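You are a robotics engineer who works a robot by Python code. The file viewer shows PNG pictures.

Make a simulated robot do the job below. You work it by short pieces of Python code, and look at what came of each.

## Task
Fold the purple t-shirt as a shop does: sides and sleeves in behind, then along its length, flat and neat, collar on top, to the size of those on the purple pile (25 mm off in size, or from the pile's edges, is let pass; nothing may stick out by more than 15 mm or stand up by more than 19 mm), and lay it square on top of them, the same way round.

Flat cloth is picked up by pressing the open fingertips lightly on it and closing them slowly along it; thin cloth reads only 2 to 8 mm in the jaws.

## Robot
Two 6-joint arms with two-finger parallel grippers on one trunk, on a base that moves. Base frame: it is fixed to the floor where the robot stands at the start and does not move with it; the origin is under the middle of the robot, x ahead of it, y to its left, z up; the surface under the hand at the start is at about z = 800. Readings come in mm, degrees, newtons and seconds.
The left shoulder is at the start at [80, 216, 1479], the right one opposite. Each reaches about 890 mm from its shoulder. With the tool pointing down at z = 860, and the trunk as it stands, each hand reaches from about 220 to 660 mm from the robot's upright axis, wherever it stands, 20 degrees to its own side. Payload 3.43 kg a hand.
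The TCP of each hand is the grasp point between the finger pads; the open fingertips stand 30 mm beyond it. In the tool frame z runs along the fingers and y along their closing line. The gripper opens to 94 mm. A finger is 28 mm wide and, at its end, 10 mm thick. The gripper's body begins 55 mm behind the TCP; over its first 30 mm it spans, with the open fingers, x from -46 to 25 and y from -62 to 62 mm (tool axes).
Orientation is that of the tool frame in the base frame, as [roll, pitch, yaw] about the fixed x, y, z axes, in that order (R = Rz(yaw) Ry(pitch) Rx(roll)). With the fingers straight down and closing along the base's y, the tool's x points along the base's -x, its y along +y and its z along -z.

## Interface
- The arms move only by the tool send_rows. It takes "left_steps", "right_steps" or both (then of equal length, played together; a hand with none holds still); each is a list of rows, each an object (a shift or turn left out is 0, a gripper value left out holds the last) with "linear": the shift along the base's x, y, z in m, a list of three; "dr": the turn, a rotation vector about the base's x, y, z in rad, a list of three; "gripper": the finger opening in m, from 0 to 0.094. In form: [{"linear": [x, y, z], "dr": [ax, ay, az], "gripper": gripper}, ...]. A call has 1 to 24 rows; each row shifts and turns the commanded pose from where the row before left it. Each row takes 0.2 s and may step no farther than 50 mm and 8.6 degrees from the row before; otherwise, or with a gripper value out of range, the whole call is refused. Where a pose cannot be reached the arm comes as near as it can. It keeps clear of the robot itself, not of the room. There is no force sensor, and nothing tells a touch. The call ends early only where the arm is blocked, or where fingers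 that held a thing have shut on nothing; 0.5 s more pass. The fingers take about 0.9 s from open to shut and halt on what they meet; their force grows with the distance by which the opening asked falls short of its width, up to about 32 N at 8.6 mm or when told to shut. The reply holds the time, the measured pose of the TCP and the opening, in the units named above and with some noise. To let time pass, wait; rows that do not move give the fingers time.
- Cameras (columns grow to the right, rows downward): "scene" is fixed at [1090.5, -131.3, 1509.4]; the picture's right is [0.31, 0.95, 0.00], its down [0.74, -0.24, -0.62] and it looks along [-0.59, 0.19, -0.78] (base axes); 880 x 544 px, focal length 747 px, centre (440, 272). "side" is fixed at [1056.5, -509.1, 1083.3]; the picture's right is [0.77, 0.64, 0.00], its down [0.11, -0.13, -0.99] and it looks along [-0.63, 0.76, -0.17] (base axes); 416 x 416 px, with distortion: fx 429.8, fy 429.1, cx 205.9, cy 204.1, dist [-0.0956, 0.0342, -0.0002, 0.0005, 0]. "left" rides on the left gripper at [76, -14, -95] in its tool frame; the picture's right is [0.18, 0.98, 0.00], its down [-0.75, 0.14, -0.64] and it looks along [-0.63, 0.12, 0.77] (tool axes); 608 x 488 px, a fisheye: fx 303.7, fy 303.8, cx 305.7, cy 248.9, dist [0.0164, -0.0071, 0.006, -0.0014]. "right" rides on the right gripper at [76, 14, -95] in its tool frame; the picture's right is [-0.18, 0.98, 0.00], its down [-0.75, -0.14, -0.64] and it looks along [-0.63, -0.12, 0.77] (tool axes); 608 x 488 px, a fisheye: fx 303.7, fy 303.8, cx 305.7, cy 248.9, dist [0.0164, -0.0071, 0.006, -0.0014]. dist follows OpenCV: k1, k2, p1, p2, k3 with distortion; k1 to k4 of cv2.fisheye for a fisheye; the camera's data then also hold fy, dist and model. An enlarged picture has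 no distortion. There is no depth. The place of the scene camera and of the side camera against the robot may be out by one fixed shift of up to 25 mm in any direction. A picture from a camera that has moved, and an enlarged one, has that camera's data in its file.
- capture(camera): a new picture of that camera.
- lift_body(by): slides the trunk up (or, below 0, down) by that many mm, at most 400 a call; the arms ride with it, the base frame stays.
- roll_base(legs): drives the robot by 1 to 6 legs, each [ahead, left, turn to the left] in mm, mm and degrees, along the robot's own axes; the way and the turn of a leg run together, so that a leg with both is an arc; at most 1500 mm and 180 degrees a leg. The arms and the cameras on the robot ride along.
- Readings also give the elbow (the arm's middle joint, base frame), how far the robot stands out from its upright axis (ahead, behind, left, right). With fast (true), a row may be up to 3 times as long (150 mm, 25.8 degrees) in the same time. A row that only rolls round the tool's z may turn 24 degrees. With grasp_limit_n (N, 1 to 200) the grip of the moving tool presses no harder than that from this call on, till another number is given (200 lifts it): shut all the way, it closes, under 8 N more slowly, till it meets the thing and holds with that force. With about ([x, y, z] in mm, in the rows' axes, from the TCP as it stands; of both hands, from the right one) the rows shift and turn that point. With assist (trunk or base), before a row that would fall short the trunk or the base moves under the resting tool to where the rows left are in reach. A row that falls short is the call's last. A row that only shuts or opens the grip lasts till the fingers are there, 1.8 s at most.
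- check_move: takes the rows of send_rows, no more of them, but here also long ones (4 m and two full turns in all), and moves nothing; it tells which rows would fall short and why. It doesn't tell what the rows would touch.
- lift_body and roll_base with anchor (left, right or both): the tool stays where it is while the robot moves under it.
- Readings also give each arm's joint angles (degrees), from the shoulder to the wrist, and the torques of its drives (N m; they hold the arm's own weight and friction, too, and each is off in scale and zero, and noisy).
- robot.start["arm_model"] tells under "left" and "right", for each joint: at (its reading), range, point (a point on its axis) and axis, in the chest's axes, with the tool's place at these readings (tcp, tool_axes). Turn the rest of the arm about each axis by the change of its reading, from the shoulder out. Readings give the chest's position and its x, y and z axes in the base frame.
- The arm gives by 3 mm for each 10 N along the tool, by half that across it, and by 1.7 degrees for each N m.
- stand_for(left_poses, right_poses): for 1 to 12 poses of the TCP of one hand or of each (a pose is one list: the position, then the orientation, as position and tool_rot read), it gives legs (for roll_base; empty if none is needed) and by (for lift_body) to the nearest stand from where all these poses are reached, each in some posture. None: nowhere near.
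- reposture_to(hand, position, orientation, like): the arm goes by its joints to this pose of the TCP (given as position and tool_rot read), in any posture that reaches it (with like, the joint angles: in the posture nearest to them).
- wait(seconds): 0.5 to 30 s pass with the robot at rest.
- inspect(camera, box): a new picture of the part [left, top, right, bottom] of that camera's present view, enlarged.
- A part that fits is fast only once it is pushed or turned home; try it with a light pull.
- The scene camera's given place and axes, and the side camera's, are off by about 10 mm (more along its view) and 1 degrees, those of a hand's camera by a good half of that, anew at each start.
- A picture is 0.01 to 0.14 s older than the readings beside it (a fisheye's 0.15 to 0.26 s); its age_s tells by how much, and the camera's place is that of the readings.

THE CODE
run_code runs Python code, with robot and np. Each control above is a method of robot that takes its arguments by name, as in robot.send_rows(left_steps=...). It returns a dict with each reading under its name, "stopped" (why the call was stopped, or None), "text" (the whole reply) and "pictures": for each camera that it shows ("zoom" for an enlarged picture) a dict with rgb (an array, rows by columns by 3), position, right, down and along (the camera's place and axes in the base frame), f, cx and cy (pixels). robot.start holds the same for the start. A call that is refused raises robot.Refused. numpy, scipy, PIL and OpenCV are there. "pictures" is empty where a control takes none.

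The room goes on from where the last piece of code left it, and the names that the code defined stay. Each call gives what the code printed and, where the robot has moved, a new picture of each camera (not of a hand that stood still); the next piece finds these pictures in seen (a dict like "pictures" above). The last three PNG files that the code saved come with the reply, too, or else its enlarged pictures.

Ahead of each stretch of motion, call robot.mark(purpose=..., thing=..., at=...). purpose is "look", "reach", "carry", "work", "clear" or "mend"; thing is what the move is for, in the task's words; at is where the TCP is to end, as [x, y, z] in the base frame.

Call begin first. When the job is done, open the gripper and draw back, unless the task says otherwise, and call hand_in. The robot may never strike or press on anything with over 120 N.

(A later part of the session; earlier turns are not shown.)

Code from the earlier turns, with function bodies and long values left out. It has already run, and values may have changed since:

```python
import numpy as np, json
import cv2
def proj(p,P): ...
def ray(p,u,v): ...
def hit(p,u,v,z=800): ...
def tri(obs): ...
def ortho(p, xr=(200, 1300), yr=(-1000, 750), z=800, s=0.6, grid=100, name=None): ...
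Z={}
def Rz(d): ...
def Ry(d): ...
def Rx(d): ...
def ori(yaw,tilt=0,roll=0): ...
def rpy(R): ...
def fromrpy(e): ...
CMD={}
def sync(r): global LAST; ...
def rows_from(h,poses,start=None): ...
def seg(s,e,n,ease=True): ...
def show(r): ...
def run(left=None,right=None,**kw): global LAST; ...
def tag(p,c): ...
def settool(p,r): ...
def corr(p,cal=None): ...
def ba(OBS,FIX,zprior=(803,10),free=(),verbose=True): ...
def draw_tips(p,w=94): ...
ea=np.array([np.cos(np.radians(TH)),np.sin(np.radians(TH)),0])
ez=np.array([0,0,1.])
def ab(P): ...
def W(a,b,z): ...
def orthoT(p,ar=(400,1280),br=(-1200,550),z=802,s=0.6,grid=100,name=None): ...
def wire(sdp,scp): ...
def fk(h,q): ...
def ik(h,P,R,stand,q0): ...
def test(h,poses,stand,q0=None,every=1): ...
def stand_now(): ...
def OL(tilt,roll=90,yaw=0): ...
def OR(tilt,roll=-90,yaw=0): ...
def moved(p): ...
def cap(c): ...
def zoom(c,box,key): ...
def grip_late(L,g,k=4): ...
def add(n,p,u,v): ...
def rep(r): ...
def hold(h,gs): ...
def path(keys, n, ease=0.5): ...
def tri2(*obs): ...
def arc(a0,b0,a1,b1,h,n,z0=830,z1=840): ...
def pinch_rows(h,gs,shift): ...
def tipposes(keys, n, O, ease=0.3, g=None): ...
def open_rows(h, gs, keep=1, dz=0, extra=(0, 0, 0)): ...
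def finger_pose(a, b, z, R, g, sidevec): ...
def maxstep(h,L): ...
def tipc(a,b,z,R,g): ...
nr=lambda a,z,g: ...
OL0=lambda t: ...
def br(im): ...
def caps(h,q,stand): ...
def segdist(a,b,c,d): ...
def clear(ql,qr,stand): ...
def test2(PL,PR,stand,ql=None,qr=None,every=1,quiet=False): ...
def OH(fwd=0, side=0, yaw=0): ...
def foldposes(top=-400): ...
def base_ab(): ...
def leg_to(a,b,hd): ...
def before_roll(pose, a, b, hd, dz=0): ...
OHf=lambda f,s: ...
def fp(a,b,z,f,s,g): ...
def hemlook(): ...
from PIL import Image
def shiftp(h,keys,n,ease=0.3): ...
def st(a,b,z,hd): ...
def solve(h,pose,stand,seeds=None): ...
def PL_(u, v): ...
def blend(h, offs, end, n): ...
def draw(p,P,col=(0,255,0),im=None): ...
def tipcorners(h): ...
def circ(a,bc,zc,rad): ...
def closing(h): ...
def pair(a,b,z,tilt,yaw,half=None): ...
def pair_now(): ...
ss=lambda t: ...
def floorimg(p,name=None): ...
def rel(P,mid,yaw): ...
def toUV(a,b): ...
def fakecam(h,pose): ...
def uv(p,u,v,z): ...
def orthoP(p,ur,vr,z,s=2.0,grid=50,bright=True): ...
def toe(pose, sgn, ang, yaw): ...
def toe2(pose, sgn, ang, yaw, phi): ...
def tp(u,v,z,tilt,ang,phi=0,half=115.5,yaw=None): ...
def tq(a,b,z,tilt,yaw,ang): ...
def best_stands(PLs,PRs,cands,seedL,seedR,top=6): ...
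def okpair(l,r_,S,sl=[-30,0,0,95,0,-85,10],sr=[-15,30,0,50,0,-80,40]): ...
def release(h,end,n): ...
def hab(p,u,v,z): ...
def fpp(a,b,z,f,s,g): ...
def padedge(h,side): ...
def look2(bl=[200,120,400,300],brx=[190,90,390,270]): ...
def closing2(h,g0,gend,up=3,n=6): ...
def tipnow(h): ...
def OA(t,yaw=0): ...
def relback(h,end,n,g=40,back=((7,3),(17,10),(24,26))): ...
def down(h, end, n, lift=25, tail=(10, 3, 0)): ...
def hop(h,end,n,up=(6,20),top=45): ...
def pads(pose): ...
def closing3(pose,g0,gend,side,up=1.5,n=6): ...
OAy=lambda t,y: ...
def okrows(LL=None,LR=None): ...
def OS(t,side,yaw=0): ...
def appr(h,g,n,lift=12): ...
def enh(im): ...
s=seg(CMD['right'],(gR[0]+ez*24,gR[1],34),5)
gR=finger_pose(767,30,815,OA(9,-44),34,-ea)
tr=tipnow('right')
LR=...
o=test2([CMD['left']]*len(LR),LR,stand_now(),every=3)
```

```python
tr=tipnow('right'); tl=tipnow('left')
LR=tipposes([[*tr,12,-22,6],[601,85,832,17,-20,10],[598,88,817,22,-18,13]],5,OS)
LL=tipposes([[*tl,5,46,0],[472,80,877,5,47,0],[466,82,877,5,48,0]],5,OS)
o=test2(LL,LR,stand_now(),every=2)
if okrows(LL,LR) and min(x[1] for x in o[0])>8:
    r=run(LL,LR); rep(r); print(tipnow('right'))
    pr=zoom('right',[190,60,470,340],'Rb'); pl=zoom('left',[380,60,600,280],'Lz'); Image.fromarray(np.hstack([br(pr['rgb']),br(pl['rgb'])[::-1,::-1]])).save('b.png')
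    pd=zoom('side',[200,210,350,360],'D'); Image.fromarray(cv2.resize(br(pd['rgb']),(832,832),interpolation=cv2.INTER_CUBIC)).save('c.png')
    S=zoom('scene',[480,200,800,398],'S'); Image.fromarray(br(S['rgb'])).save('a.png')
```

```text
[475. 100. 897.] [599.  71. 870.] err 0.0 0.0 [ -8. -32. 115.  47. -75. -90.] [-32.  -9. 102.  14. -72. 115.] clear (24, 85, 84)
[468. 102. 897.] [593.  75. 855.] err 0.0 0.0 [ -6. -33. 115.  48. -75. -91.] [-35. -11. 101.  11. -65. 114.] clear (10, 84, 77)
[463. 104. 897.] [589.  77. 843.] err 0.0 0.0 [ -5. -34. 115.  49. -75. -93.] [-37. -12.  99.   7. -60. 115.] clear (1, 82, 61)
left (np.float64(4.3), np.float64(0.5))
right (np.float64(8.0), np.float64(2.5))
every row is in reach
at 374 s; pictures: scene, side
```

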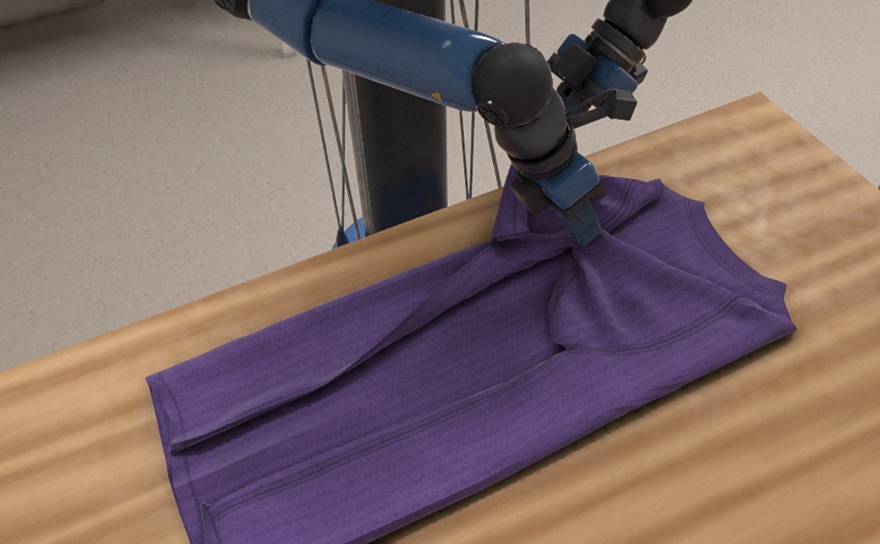

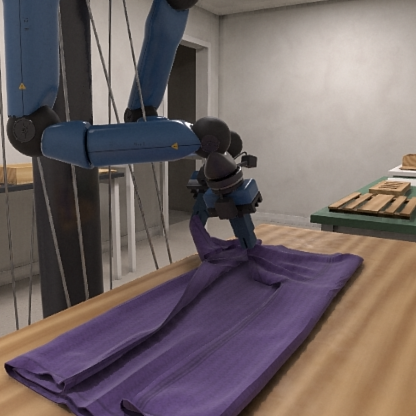

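```python
LR=tipposes([[*tr,12,-22,6],[602,84,833,12,-24,5],[599,86,818,12,-26,4]],5,OS)
o=test2(LL,LR,stand_now(),every=2)
if okrows(LL,LR) and min(x[1] for x in o[0])>15:
    r=run(LL,LR); rep(r); print(tipnow('right'))
    pr=zoom('right',[190,60,470,340],'Rb'); pl=zoom('left',[380,60,600,280],'Lz'); Image.fromarray(np.hstack([br(pr['rgb']),br(pl['rgb'])[::-1,::-1]])).save('b.png')
    pd=zoom('side',[200,210,350,360],'D'); Image.fromarray(cv2.resize(br(pd['rgb']),(832,832),interpolation=cv2.INTER_CUBIC)).save('c.png')
    S=zoom('scene',[480,200,800,398],'S'); Image.fromarray(br(S['rgb'])).save('a.png')
```

```text
[475. 100. 897.] [600.  70. 870.] err 0.0 0.0 [ -8. -32. 115.  47. -75. -90.] [-30.  -9. 102.  16. -72. 115.] clear (30, 85, 84)
[468. 102. 897.] [596.  72. 856.] err 0.0 0.0 [ -6. -33. 115.  48. -75. -91.] [-30.  -9.  99.  17. -69. 115.] clear (32, 84, 81)
[463. 104. 897.] [594.  73. 844.] err 0.0 0.0 [ -5. -34. 115.  49. -75. -93.] [-30. -10.  97.  19. -65. 114.] clear (35, 83, 68)
left (np.float64(4.3), np.float64(0.5))
right (np.float64(7.3), np.float64(1.0))
every row is in reach
left [463.5 102.4 897.5] cmd [463.4 104.2 897. ] w 3.0 tq [-0.98, -2.36, 0.41, 9.52, 0.54, -0.09, 0.16]
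right [594.   70.5 844.4] cmd [593.7  72.7 844.4] w 2.7 tq [-0.82, 5.91, -1.23, 7.09, 0.45, 0.39, 0.08]
stopped None t 375.0 chest [ 226.8   53.1 1439.7]
[599.  86. 818.]
at 375 s; pictures: scene, right, left, side, b.png, c.png, a.png
```

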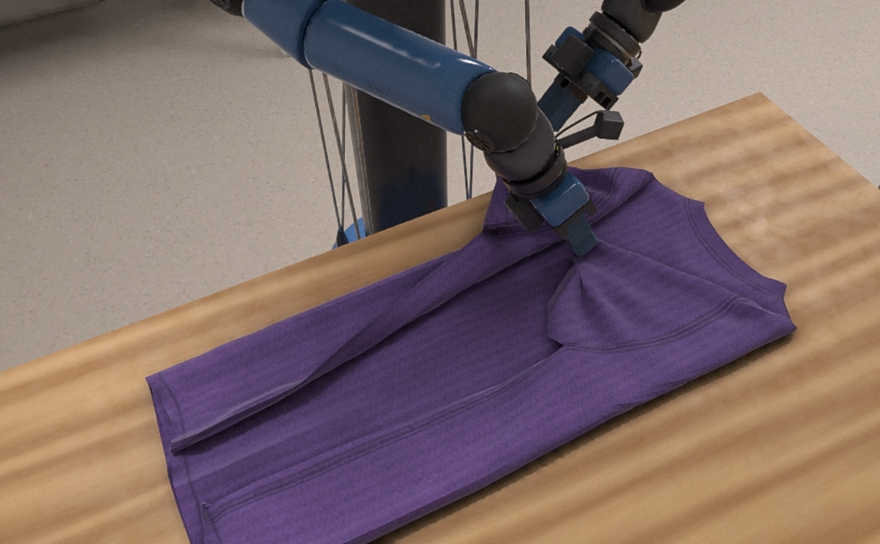

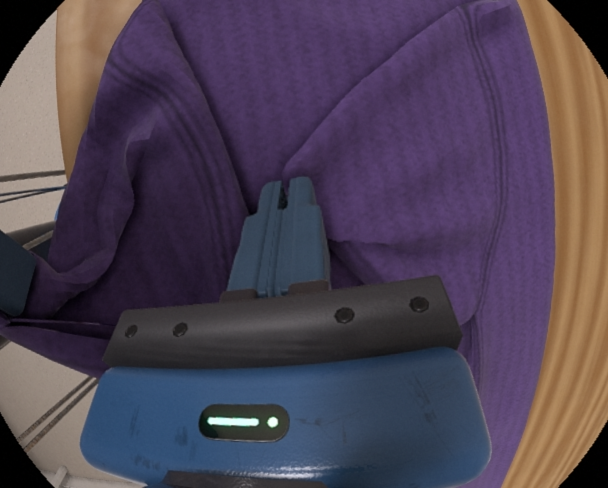

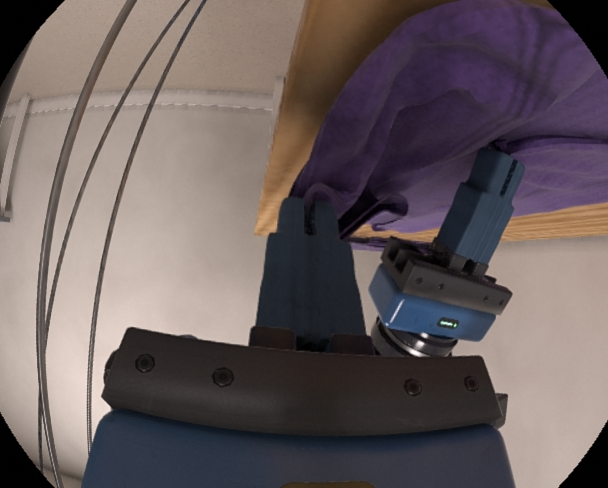

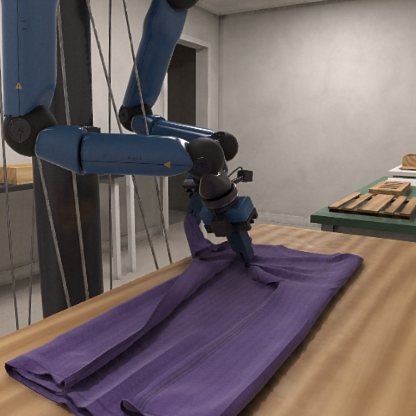

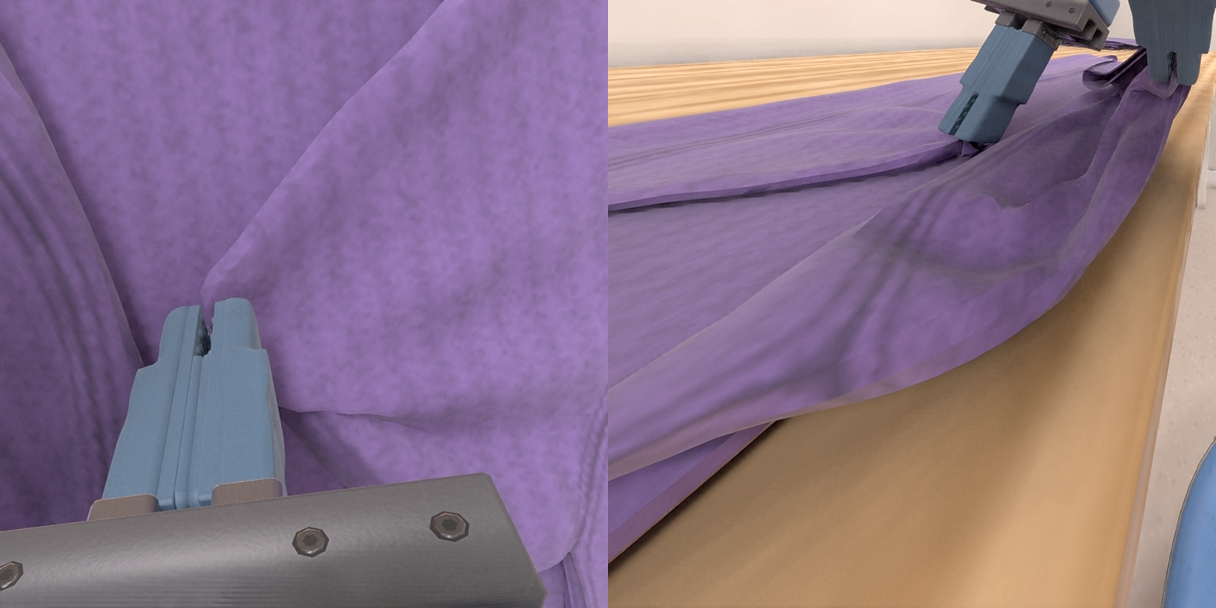

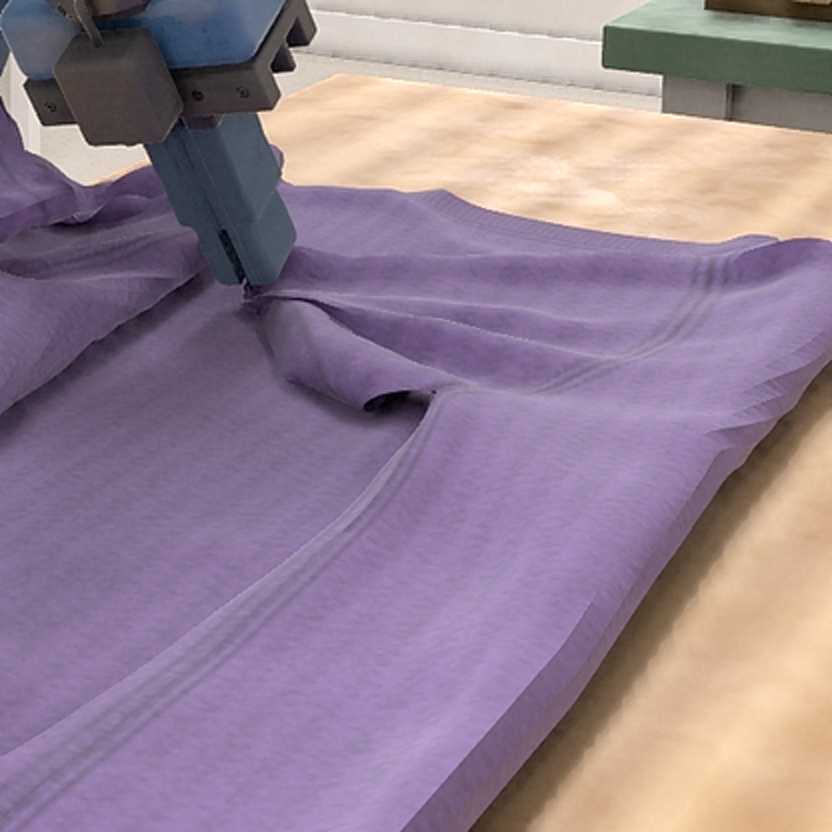

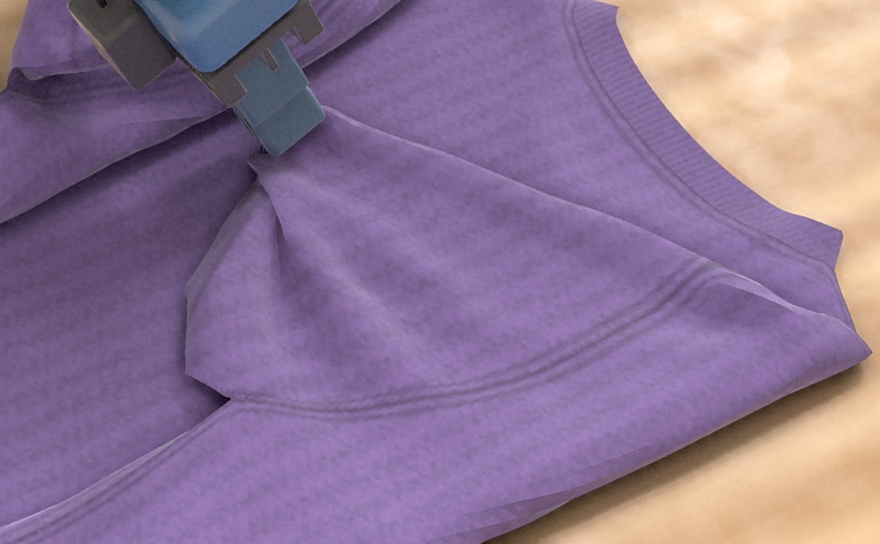

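```python
p,R,g=CMD['right']; z=R[:,2]
wR=tipc(715,-150,925,OS(8,-5,10),40)
LR=[(p,R,13),(p+ez*2,R,22),(p-z*10+ez*2,R,None),(p-z*28+ez*4,R,None)]
LR+=[(q+ez*12*np.sin(np.pi*(i+1)/8),Q,(40 if i==3 else None)) for i,(q,Q,gg) in enumerate(seg((LR[-1][0],R,22),wR,8))]
tl=tipnow('left')
L2=tipposes([[*tl,5,48,0],[565,88,915,0,29,-8],[662,92,912,-9,10,-19],[728,91,872,-18,0,-27]],14,OS)
LL=[(CMD['left'][0],CMD['left'][1],None)]*8+L2; LR+=[(LR[-1][0],LR[-1][1],None)]*(len(LL)-len(LR))
o=test2(LL,LR,stand_now(),every=3)
if okrows(LL,LR) and min(x[1] for x in o[0])>15:
    robot.mark(purpose='work',thing='near sleeve of the purple t-shirt',at=[float(x) for x in LL[-1][0]])
    r=run(LL,LR); rep(r)
    pd=zoom('side',[160,200,350,390],'D'); Image.fromarray(cv2.resize(br(pd['rgb']),(832,832),interpolation=cv2.INTER_CUBIC)).save('c.png')
    ps=cap('scene'); orthoT(ps,(440,900),(-460,330),806,1.5,50,'a.png')
```

```text
[463. 104. 897.] [594.  73. 844.] err 0.0 0.0 [ -5. -34. 115.  49. -75. -93.] [-30. -10.  97.  19. -65. 114.] clear (35, 83, 68)
[463. 104. 897.] [589.  60. 873.] err 0.0 0.0 [ -5. -34. 115.  49. -75. -93.] [-28. -12. 104.  19. -71. 114.] clear (48, 83, 80)
[463. 104. 897.] [631. -14. 912.] err 0.0 0.0 [ -5. -34. 115.  49. -75. -93.] [-16.  -8. 110.  16. -87. 103.] clear (127, 83, 80)
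[500. 104. 919.] [ 686. -110.  947.] err 0.0 0.0 [ -9. -27. 119.  41. -83. -84.] [  -3.    1.  108.   10. -101.   87.] clear (185, 86, 117)
[568. 102. 941.] [ 711. -153.  955.] err 0.0 0.0 [ -14.  -11.  116.   29. -100.  -78.] [   2.    5.  105.    7. -103.   80.] clear (167, 90, 168)
[645.  98. 942.] [ 711. -153.  955.] err 0.0 0.0 [ -19.    7.   99.   15. -112.  -83.] [   2.    5.  105.    7. -103.   80.] clear (122, 107, 181)
[702.  91. 930.] [ 711. -153.  955.] err 0.0 0.0 [ -22.   20.   80.    5. -113.  -90.] [   2.    5.  105.    7. -103.   80.] clear (106, 125, 164)
[736.  87. 901.] [ 711. -153.  955.] err 0.0 0.0 [ -23.   30.   58.   -1. -106.  -94.] [   2.    5.  105.    7. -103.   80.] clear (97, 125, 128)
left (np.float64(26.4), np.float64(6.6))
right (np.float64(40.3), np.float64(3.5))
every row is in reach
left [736.5  84.7 901.1] cmd [736.3  86.8 900.5] w 3.0 tq [-1.08, 21.3, 0.64, 8.58, -0.16, -0.35, 0.22]
right [ 711.8 -156.   954.5] cmd [ 711.3 -153.3  954.6] w 39.9 tq [-0.29, 11.33, -1.31, 6.38, 0.32, 0.09, 0.08]
stopped None t 380.7 chest [ 227.6   52.9 1439.6]
at 381 s; pictures: scene, right, left, side, c.png, a.png
```

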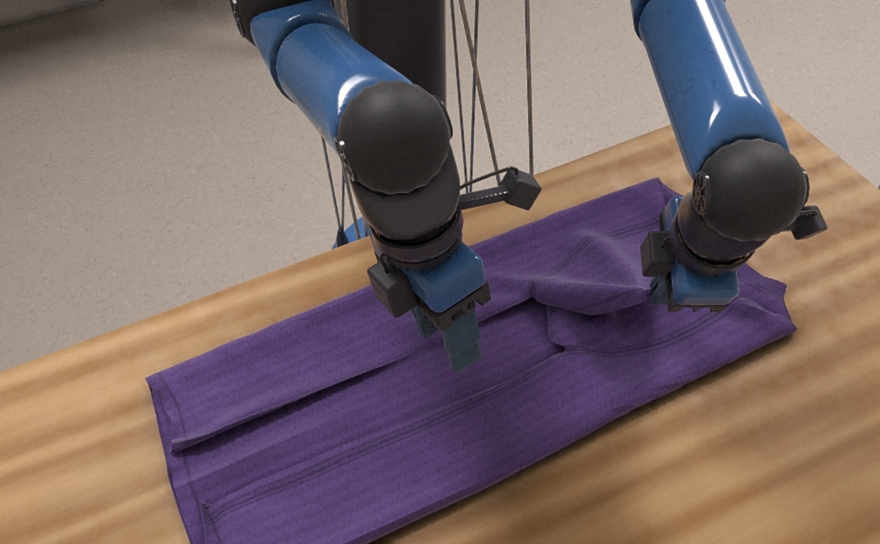

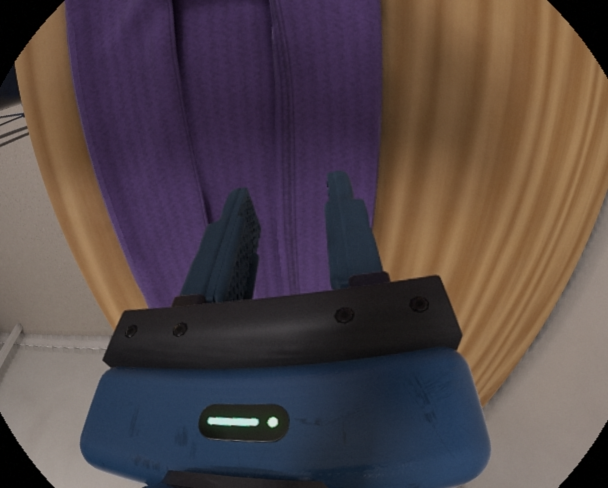

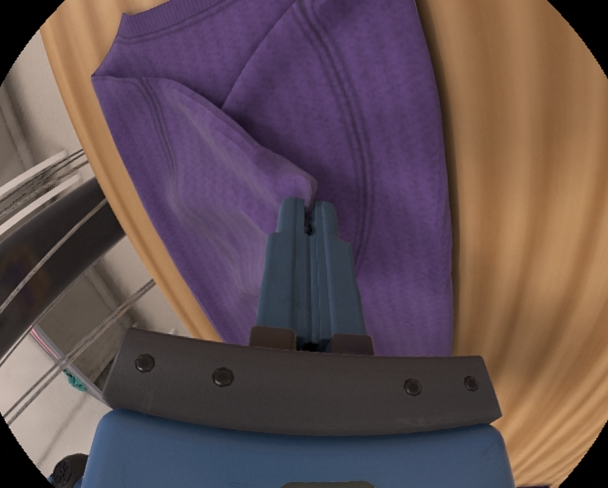

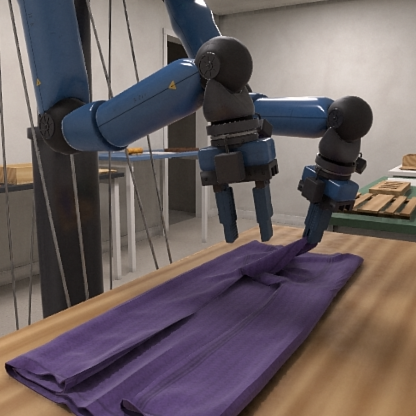

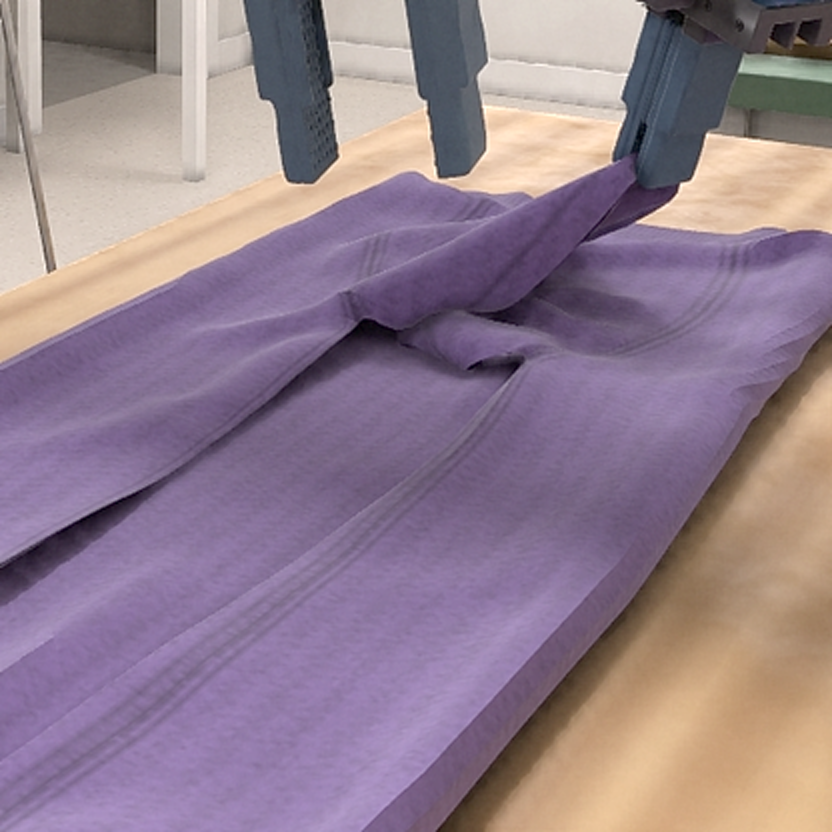

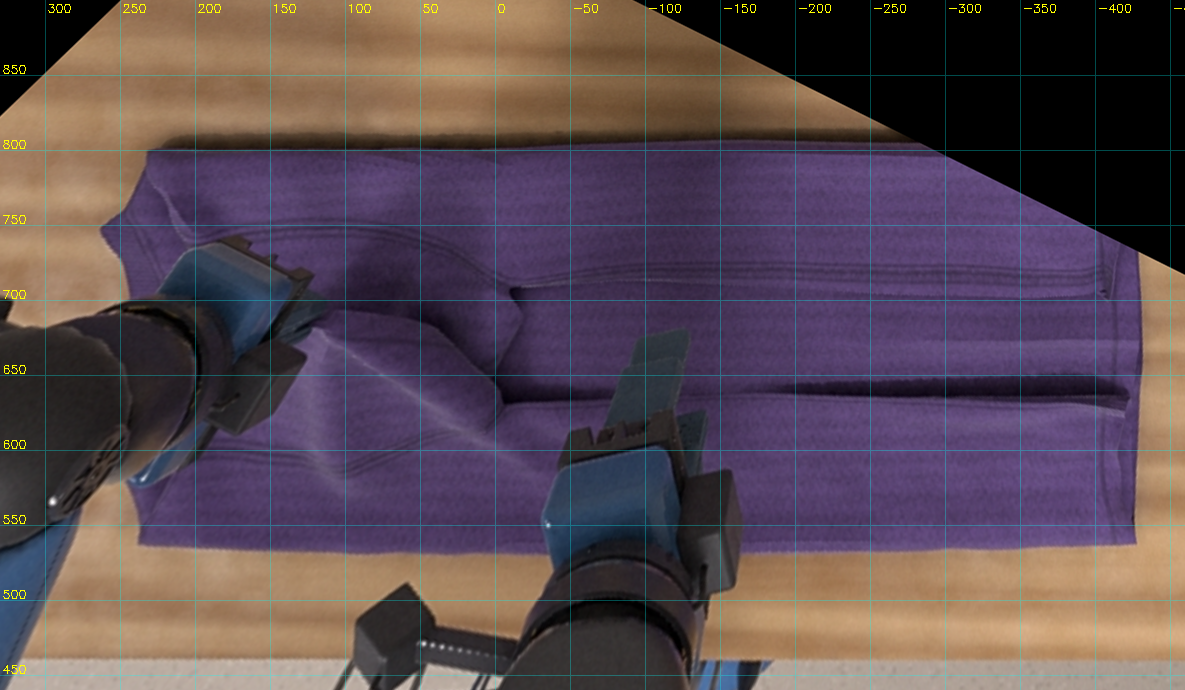

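```python
S=zoom('scene',[500,215,700,365],'S'); Image.fromarray(br(S['rgb'])).save('a.png')
pd=zoom('side',[220,230,320,330],'D'); Image.fromarray(cv2.resize(br(pd['rgb']),(832,832),interpolation=cv2.INTER_CUBIC)).save('c.png')
pl=zoom('left',[130,100,390,360],'La'); Image.fromarray(br(pl['rgb'])).save('b.png')
```

```text
at 381 s; pictures: a.png, c.png, b.png
```

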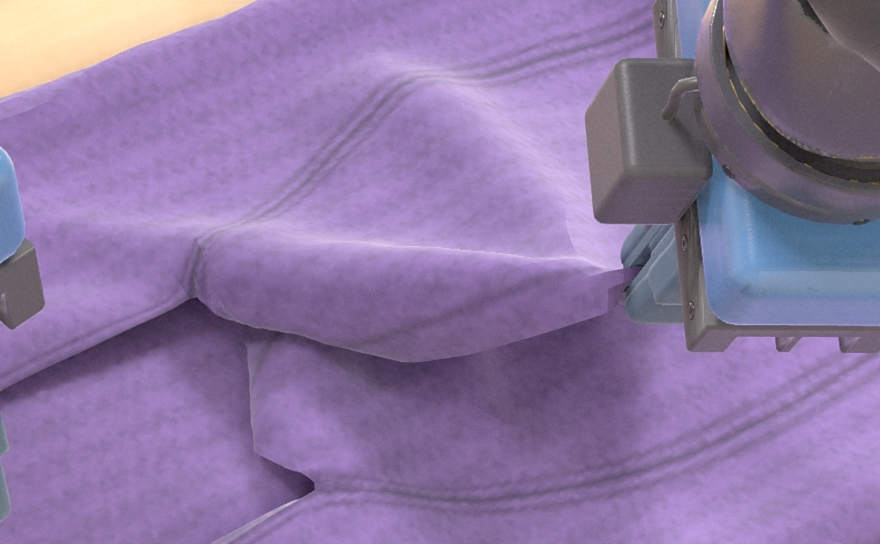

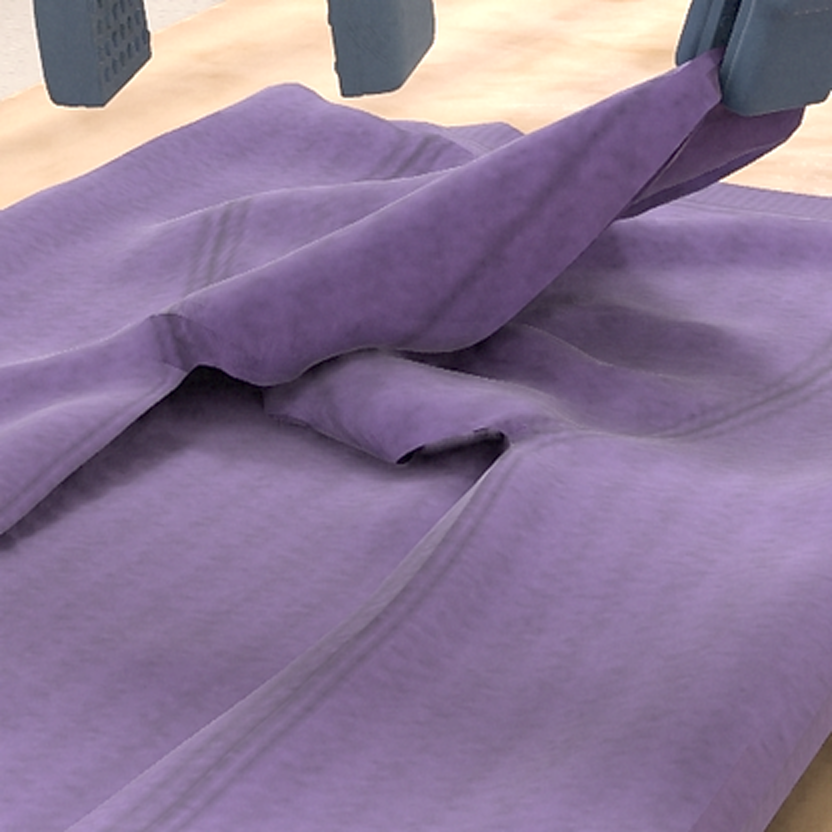

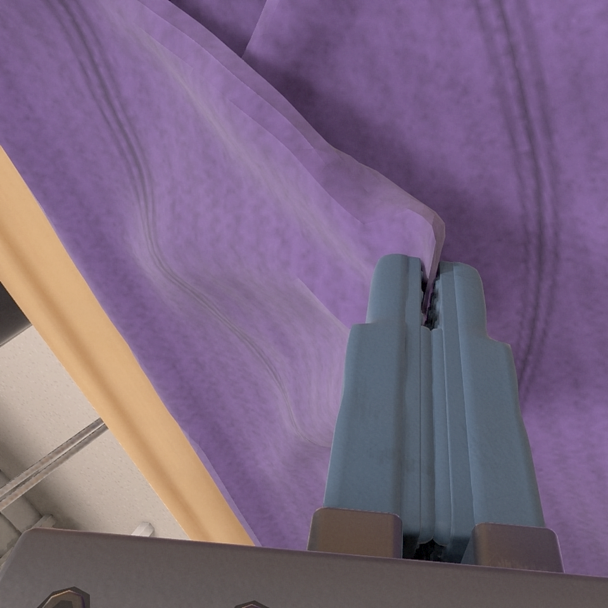

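```python
tl=tipnow('left')
LL=tipposes([[*tl,-18,0,-27],[743,88,848,-18,0,-29],[750,87,822,-18,0,-30]],6,OS)
o=test2(LL,[CMD['right']]*len(LL),stand_now(),every=2)
if okrows(LL):
    r=run(LL); rep(r)
    pd=zoom('side',[200,210,350,360],'D'); Image.fromarray(cv2.resize(br(pd['rgb']),(832,832),interpolation=cv2.INTER_CUBIC)).save('c.png')
    ps=cap('scene'); orthoT(ps,(440,900),(-460,330),806,1.5,50,'a.png')
```

```text
[741.  86. 894.] [ 711. -153.  955.] err 0.0 0.0 [ -23.   31.   55.   -1. -104.  -94.] [   2.    5.  105.    7. -103.   80.] clear (97, 125, 122)
[751.  84. 877.] [ 711. -153.  955.] err 0.0 0.0 [-23.  35.  45.  -2. -98. -96.] [   2.    5.  105.    7. -103.   80.] clear (95, 125, 104)
[757.  82. 858.] [ 711. -153.  955.] err 0.0 0.0 [-23.  39.  35.  -2. -91. -96.] [   2.    5.  105.    7. -103.   80.] clear (95, 125, 86)
[758.  82. 851.] [ 711. -153.  955.] err 0.0 0.0 [-23.  41.  29.  -2. -88. -96.] [   2.    5.  105.    7. -103.   80.] clear (95, 125, 78)
left (np.float64(10.4), np.float64(0.7))
every row is in reach
left [758.8  80.5 850.9] cmd [758.   82.4 850.5] w 3.0 tq [-1.28, 24.02, 0.62, 7.89, -0.13, -0.42, 0.16]
right [ 711.8 -156.   954.5] cmd [ 711.3 -153.3  954.6] w 39.9 tq [-0.35, 11.18, -1.22, 6.5, 0.3, 0.09, 0.08]
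stopped None t 382.4 chest [ 227.6   52.9 1439.6]
at 383 s; pictures: scene, left, side, c.png, a.png
```

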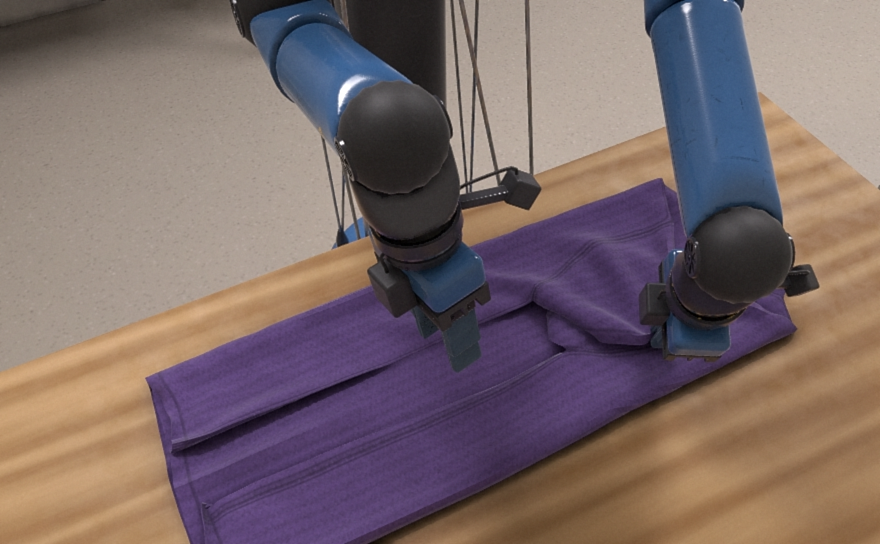

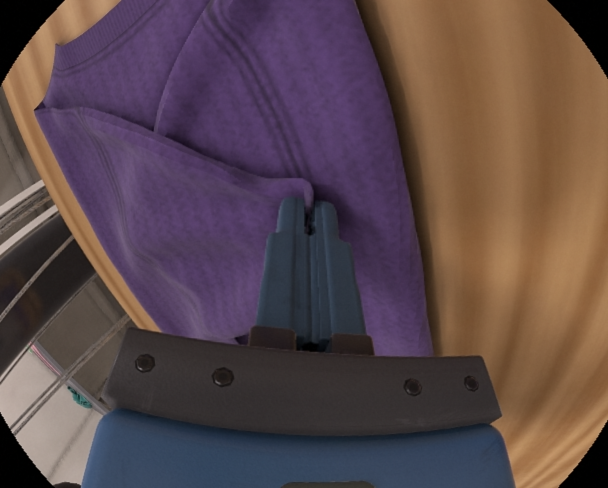

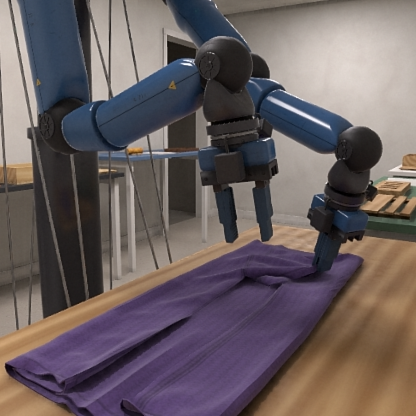

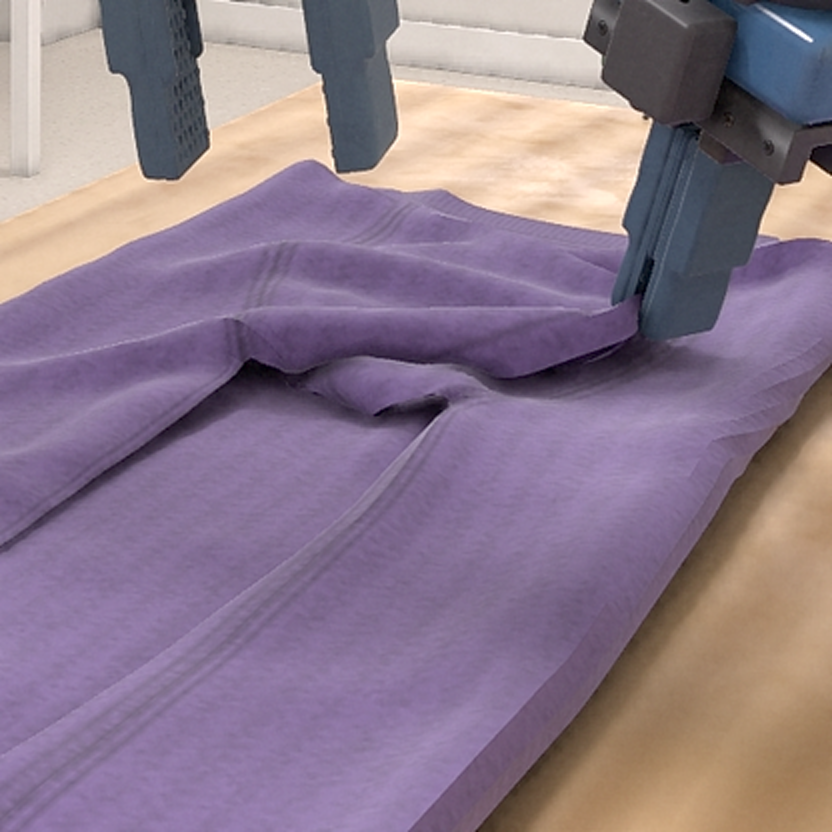

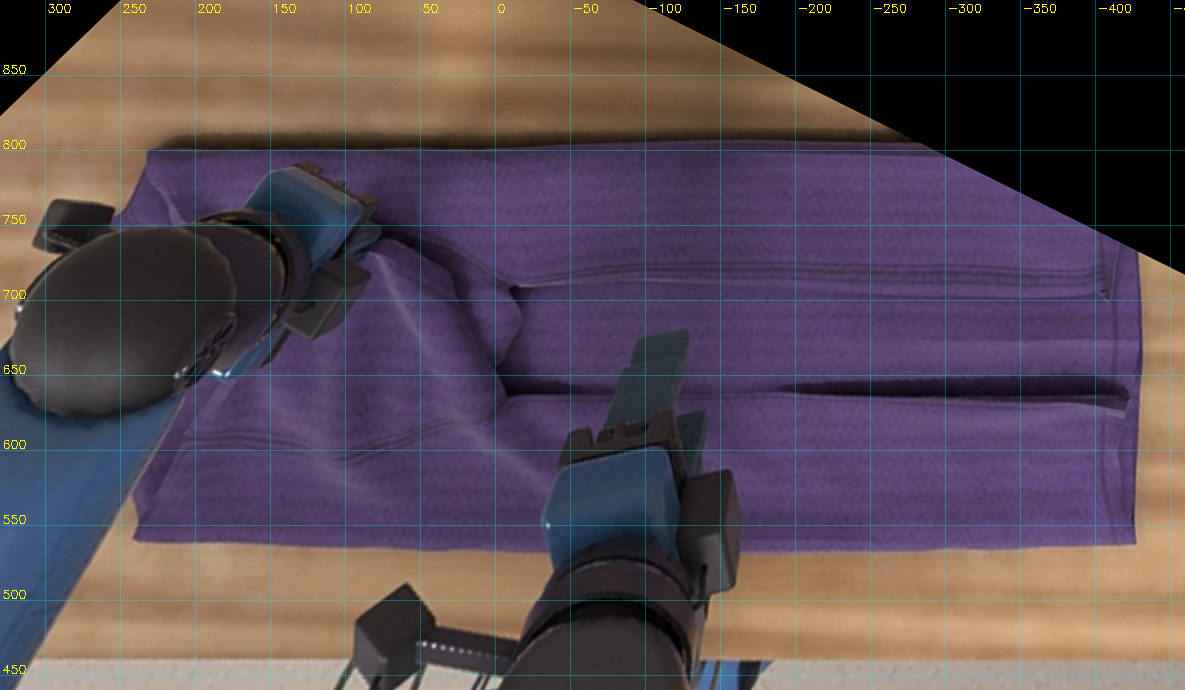

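```python
tl=tipnow('left'); tr=tipnow('right')
LL=tipposes([[*tl,-18,0,-30],[738,89,862,-15,0,-28],[714,94,908,-10,0,-26],[688,98,938,-5,0,-24]],10,OS)
LR=tipposes([[*tr,8,-5,10],[690,-125,905,5,-24,-2],[650,-90,878,2,-44,-14],[622,-58,858,0,-60,-22]],10,OS)
LR=[(q,Q,(0 if i==2 else None)) for i,(q,Q,g) in enumerate(LR)]
o=test2(LL,LR,stand_now(),every=2)
test2([LL[-1]]*3,[tipc(635,30,836,OS(0,-60,-22),0),tipc(670,15,834,OS(0,-60,-22),0),tipc(715,-35,830,OS(0,-60,-22),0)],stand_now(),o[1],o[2])
ok=okrows(LL,LR)
```

```text
[756.  83. 859.] [ 707. -150.  950.] err 0.0 0.0 [-23.  37.  37.  -2. -92. -96.] [   3.    5.  104.   11. -103.   83.] clear (98, 126, 88)
[748.  85. 883.] [ 692. -141.  937.] err 0.0 0.0 [ -23.   31.   53.   -1. -100.  -95.] [   8.    3.  103.   22. -102.   88.] clear (113, 120, 114)
[733.  88. 915.] [ 666. -124.  916.] err 0.0 0.0 [ -23.   25.   69.   -1. -107.  -94.] [ 12.  -3. 101.  35. -96.  91.] clear (139, 102, 140)
[714.  93. 944.] [ 638. -105.  894.] err 0.0 0.0 [ -23.   20.   83.   -0. -112.  -92.] [ 16.  -9.  98.  47. -89.  89.] clear (158, 80, 106)
[697.  96. 962.] [619. -89. 879.] err 0.0 0.0 [ -24.   16.   92.   -0. -114.  -91.] [ 19. -13.  94.  57. -83.  83.] clear (154, 67, 80)
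[690.  97. 968.] [612. -82. 873.] err 0.1 0.0 [ -24.   14.   96.    0. -115.  -90.] [ 19. -14.  91.  61. -82.  81.] clear (153, 64, 70)
[690.  97. 968.] [625.   6. 851.] err 0.1 0.0 [ -24.   14.   96.    0. -115.  -90.] [ -1. -13.  86.  64. -62.  86.] clear (99, 81, 48)
[690.  97. 968.] [660.  -9. 849.] err 0.1 0.0 [ -24.   14.   96.    0. -115.  -90.] [  2.  -7.  81.  64. -65.  85.] clear (99, 89, 46)
[690.  97. 968.] [705. -59. 845.] err 0.1 0.0 [ -24.   14.   96.    0. -115.  -90.] [ 10.   1.  71.  63. -72.  80.] clear (134, 116, 42)
left (np.float64(19.2), np.float64(2.0))
right (np.float64(22.2), np.float64(8.1))
every row is in reach
at 383 s; pictures: scene, side
```

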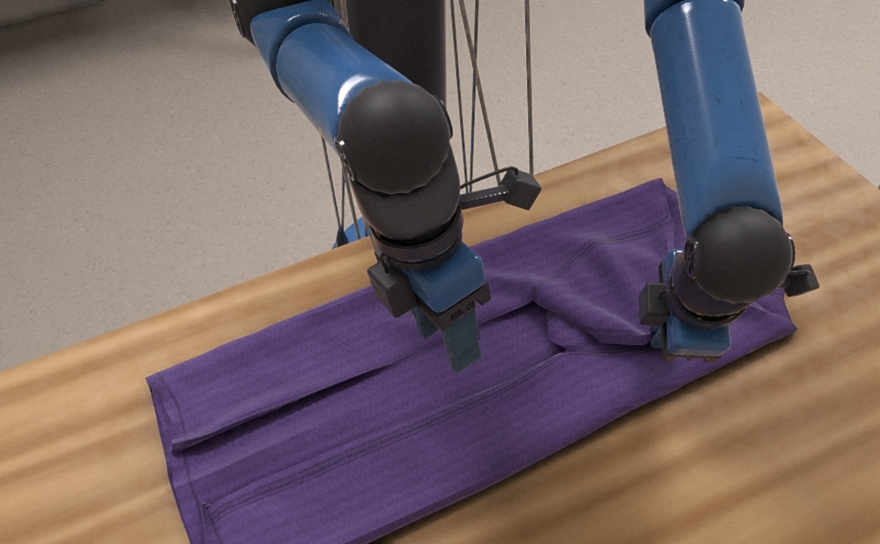

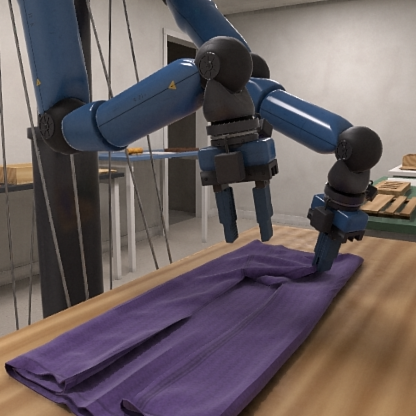

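```python
LL=tipposes([[*tl,-18,0,-30],[738,89,862,-15,0,-28],[714,94,908,-9,0,-26],[690,98,936,-4,0,-24]],10,OS)
LR=tipposes([[*tr,8,-5,10],[700,-125,903,5,-25,5],[680,-90,872,2,-46,0],[660,-55,850,0,-64,-5]],10,OS)
LR=[(q,Q,(0 if i==2 else None)) for i,(q,Q,g) in enumerate(LR)]
o=test2(LL,LR,stand_now(),every=5)
test2([LL[-1]]*3,[tipc(628,35,836,OS(0,-64,-5),0),tipc(670,20,834,OS(0,-64,-5),0),tipc(715,-35,830,OS(0,-64,-5),0)],stand_now(),o[1],o[2])
if okrows(LL,LR):
    robot.mark(purpose='mend',thing='tucked corner of the near cuff of the purple t-shirt',at=[float(x) for x in LR[-1][0]])
    r=run(LL,LR); rep(r)
    S=zoom('scene',[460,190,700,370],'S'); Image.fromarray(br(S['rgb'])).save('a.png')
    pd=zoom('side',[200,200,340,340],'D'); Image.fromarray(cv2.resize(br(pd['rgb']),(832,832),interpolation=cv2.INTER_CUBIC)).save('c.png')
    pr=zoom('right',[170,30,410,270],'Ra'); Image.fromarray(br(pr['rgb'])).save('b.png')
```

```text
[756.  83. 859.] [ 709. -150.  950.] err 0.0 0.0 [-23.  38.  37.  -2. -92. -96.] [   4.    5.  104.   11. -104.   81.] clear (99, 127, 88)
[723.  91. 932.] [ 682. -116.  898.] err 0.0 0.0 [ -23.   21.   78.   -1. -110.  -93.] [ 14.   4.  87.  42. -98.  80.] clear (145, 131, 114)
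[692.  97. 966.] [658. -82. 863.] err 0.0 0.0 [ -24.   14.   96.    0. -114.  -90.] [ 17.   3.  70.  62. -93.  70.] clear (144, 115, 55)
[692.  97. 966.] [626.   8. 849.] err 0.0 0.0 [ -24.   14.   96.    0. -114.  -90.] [  2.  -4.  75.  66. -80.  74.] clear (99, 97, 41)
[692.  97. 966.] [668.  -7. 847.] err 0.0 0.0 [ -24.   14.   96.    0. -114.  -90.] [  4.   4.  66.  66. -81.  72.] clear (96, 115, 39)
[692.  97. 966.] [713. -62. 843.] err 0.0 0.0 [ -24.   14.   96.    0. -114.  -90.] [ 12.  14.  52.  64. -85.  65.] clear (138, 115, 35)
left (np.float64(19.5), np.float64(2.4))
right (np.float64(18.1), np.float64(7.5))
every row is in reach
left [692.1  95.2 966.4] cmd [691.9  97.1 965.9] w 3.0 tq [-0.93, 17.08, 0.68, 8.93, -0.06, -0.17, 0.17]
right [657.8 -84.4 863. ] cmd [657.6 -81.9 863.2] w 0.0 tq [-0.16, 9.11, -1.22, 5.9, 1.13, -0.49, 0.12]
stopped None t 385.4 chest [ 227.3   53.1 1439.6]
at 386 s; pictures: scene, right, left, side, a.png, c.png, b.png
```

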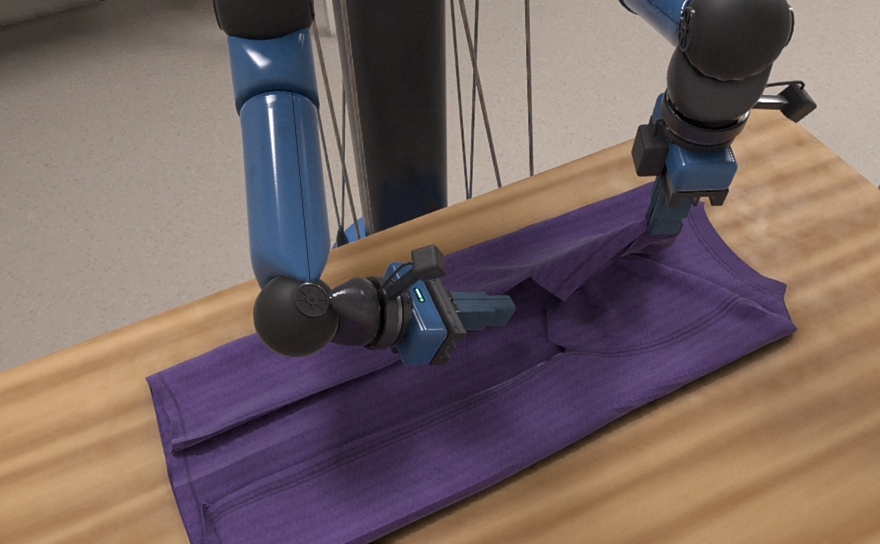

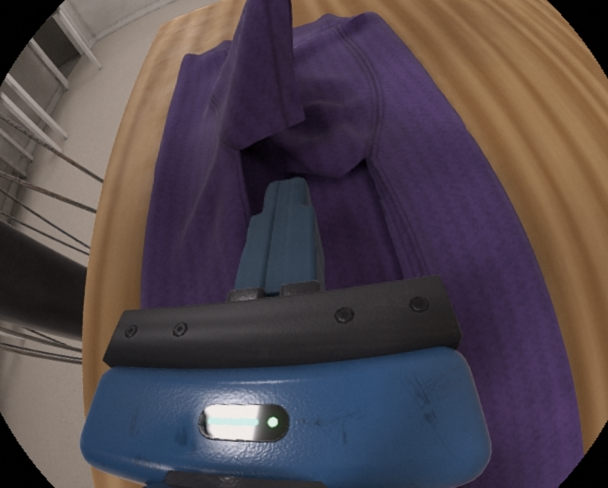

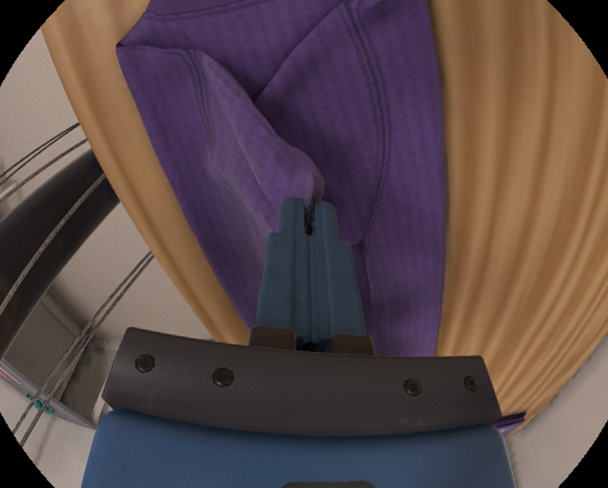

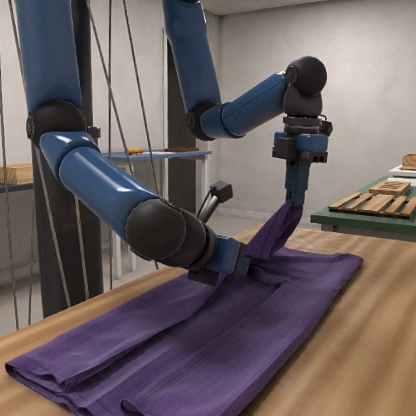

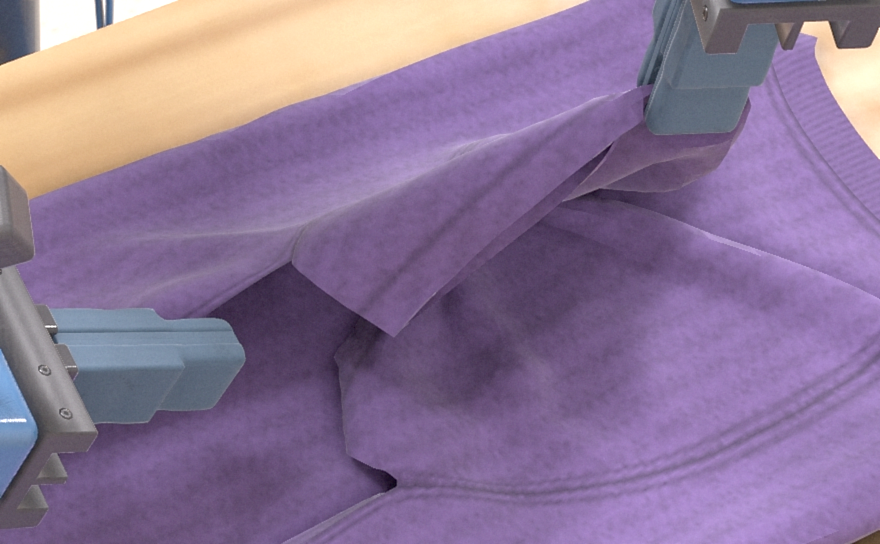

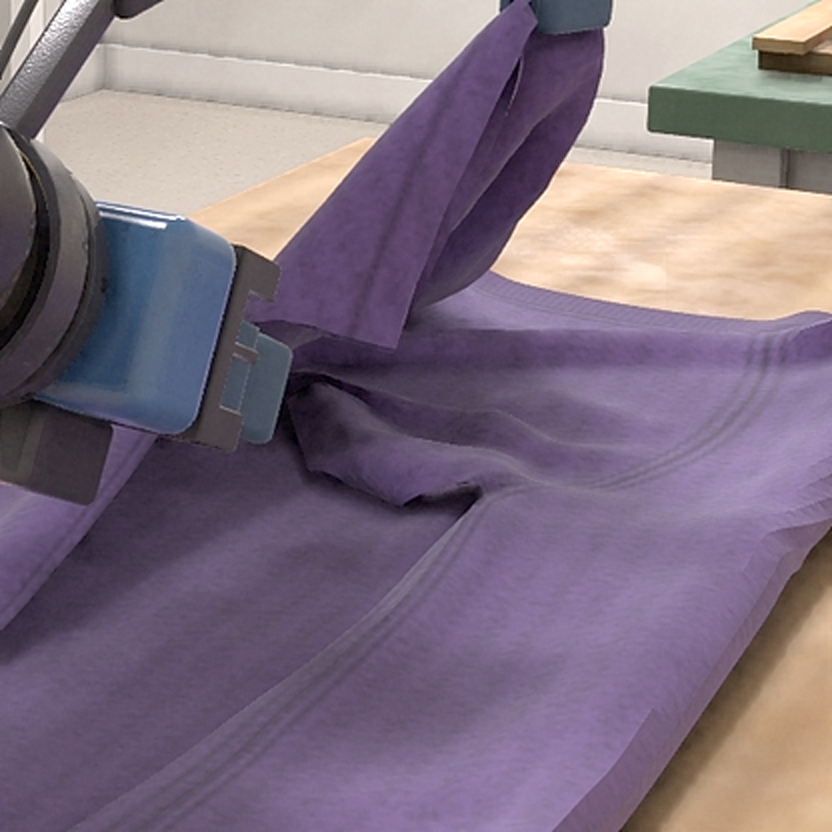

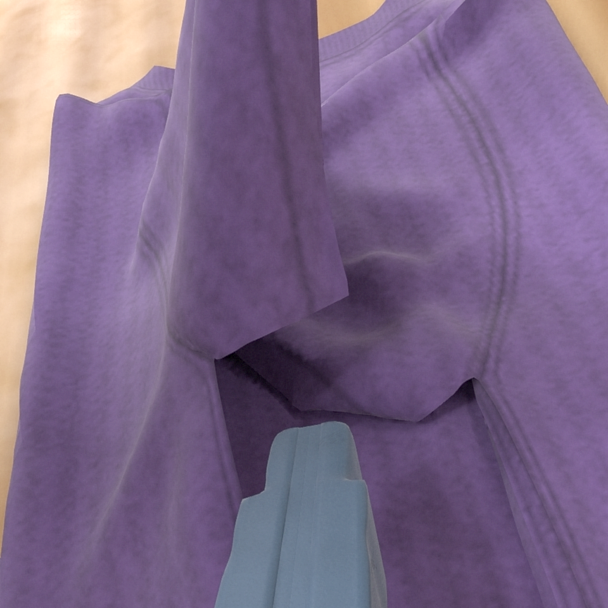

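```python
S=Z['S']; Ra=Z['Ra']; D=Z['D']
print('B',tri2((S,393,336),(Ra,348,294),(D,398/2,348/2)),tri2((S,393,336),(Ra,348,294)))
print('P',tri2((S,293,264),(Ra,216,360)))
print('farB',tri2((S,347,457),(Ra,418,421),(D,405/2,507/2)))
print('farc',tri2((S,335,357),(Ra,297,410)))
print('farP',tri2((S,397,484),(Ra,474,378)))
```

```text
B (array([677.5,   4.2, 848.1]), [0.7, 0.7, 1.2]) (array([676.9,   3.8, 848.2]), [0.3, 0.3])
P (array([634.6, -12.5, 851.4]), [0.7, 0.7])
farB (array([691.9, -19.1, 807.5]), [1.0, 0.8, 0.7])
farc (array([649.1,   2. , 802.8]), [0.9, 0.9])
farP (array([713. , -12.2, 813.8]), [0.7, 0.7])
at 386 s; pictures: none, as the robot has not moved
```

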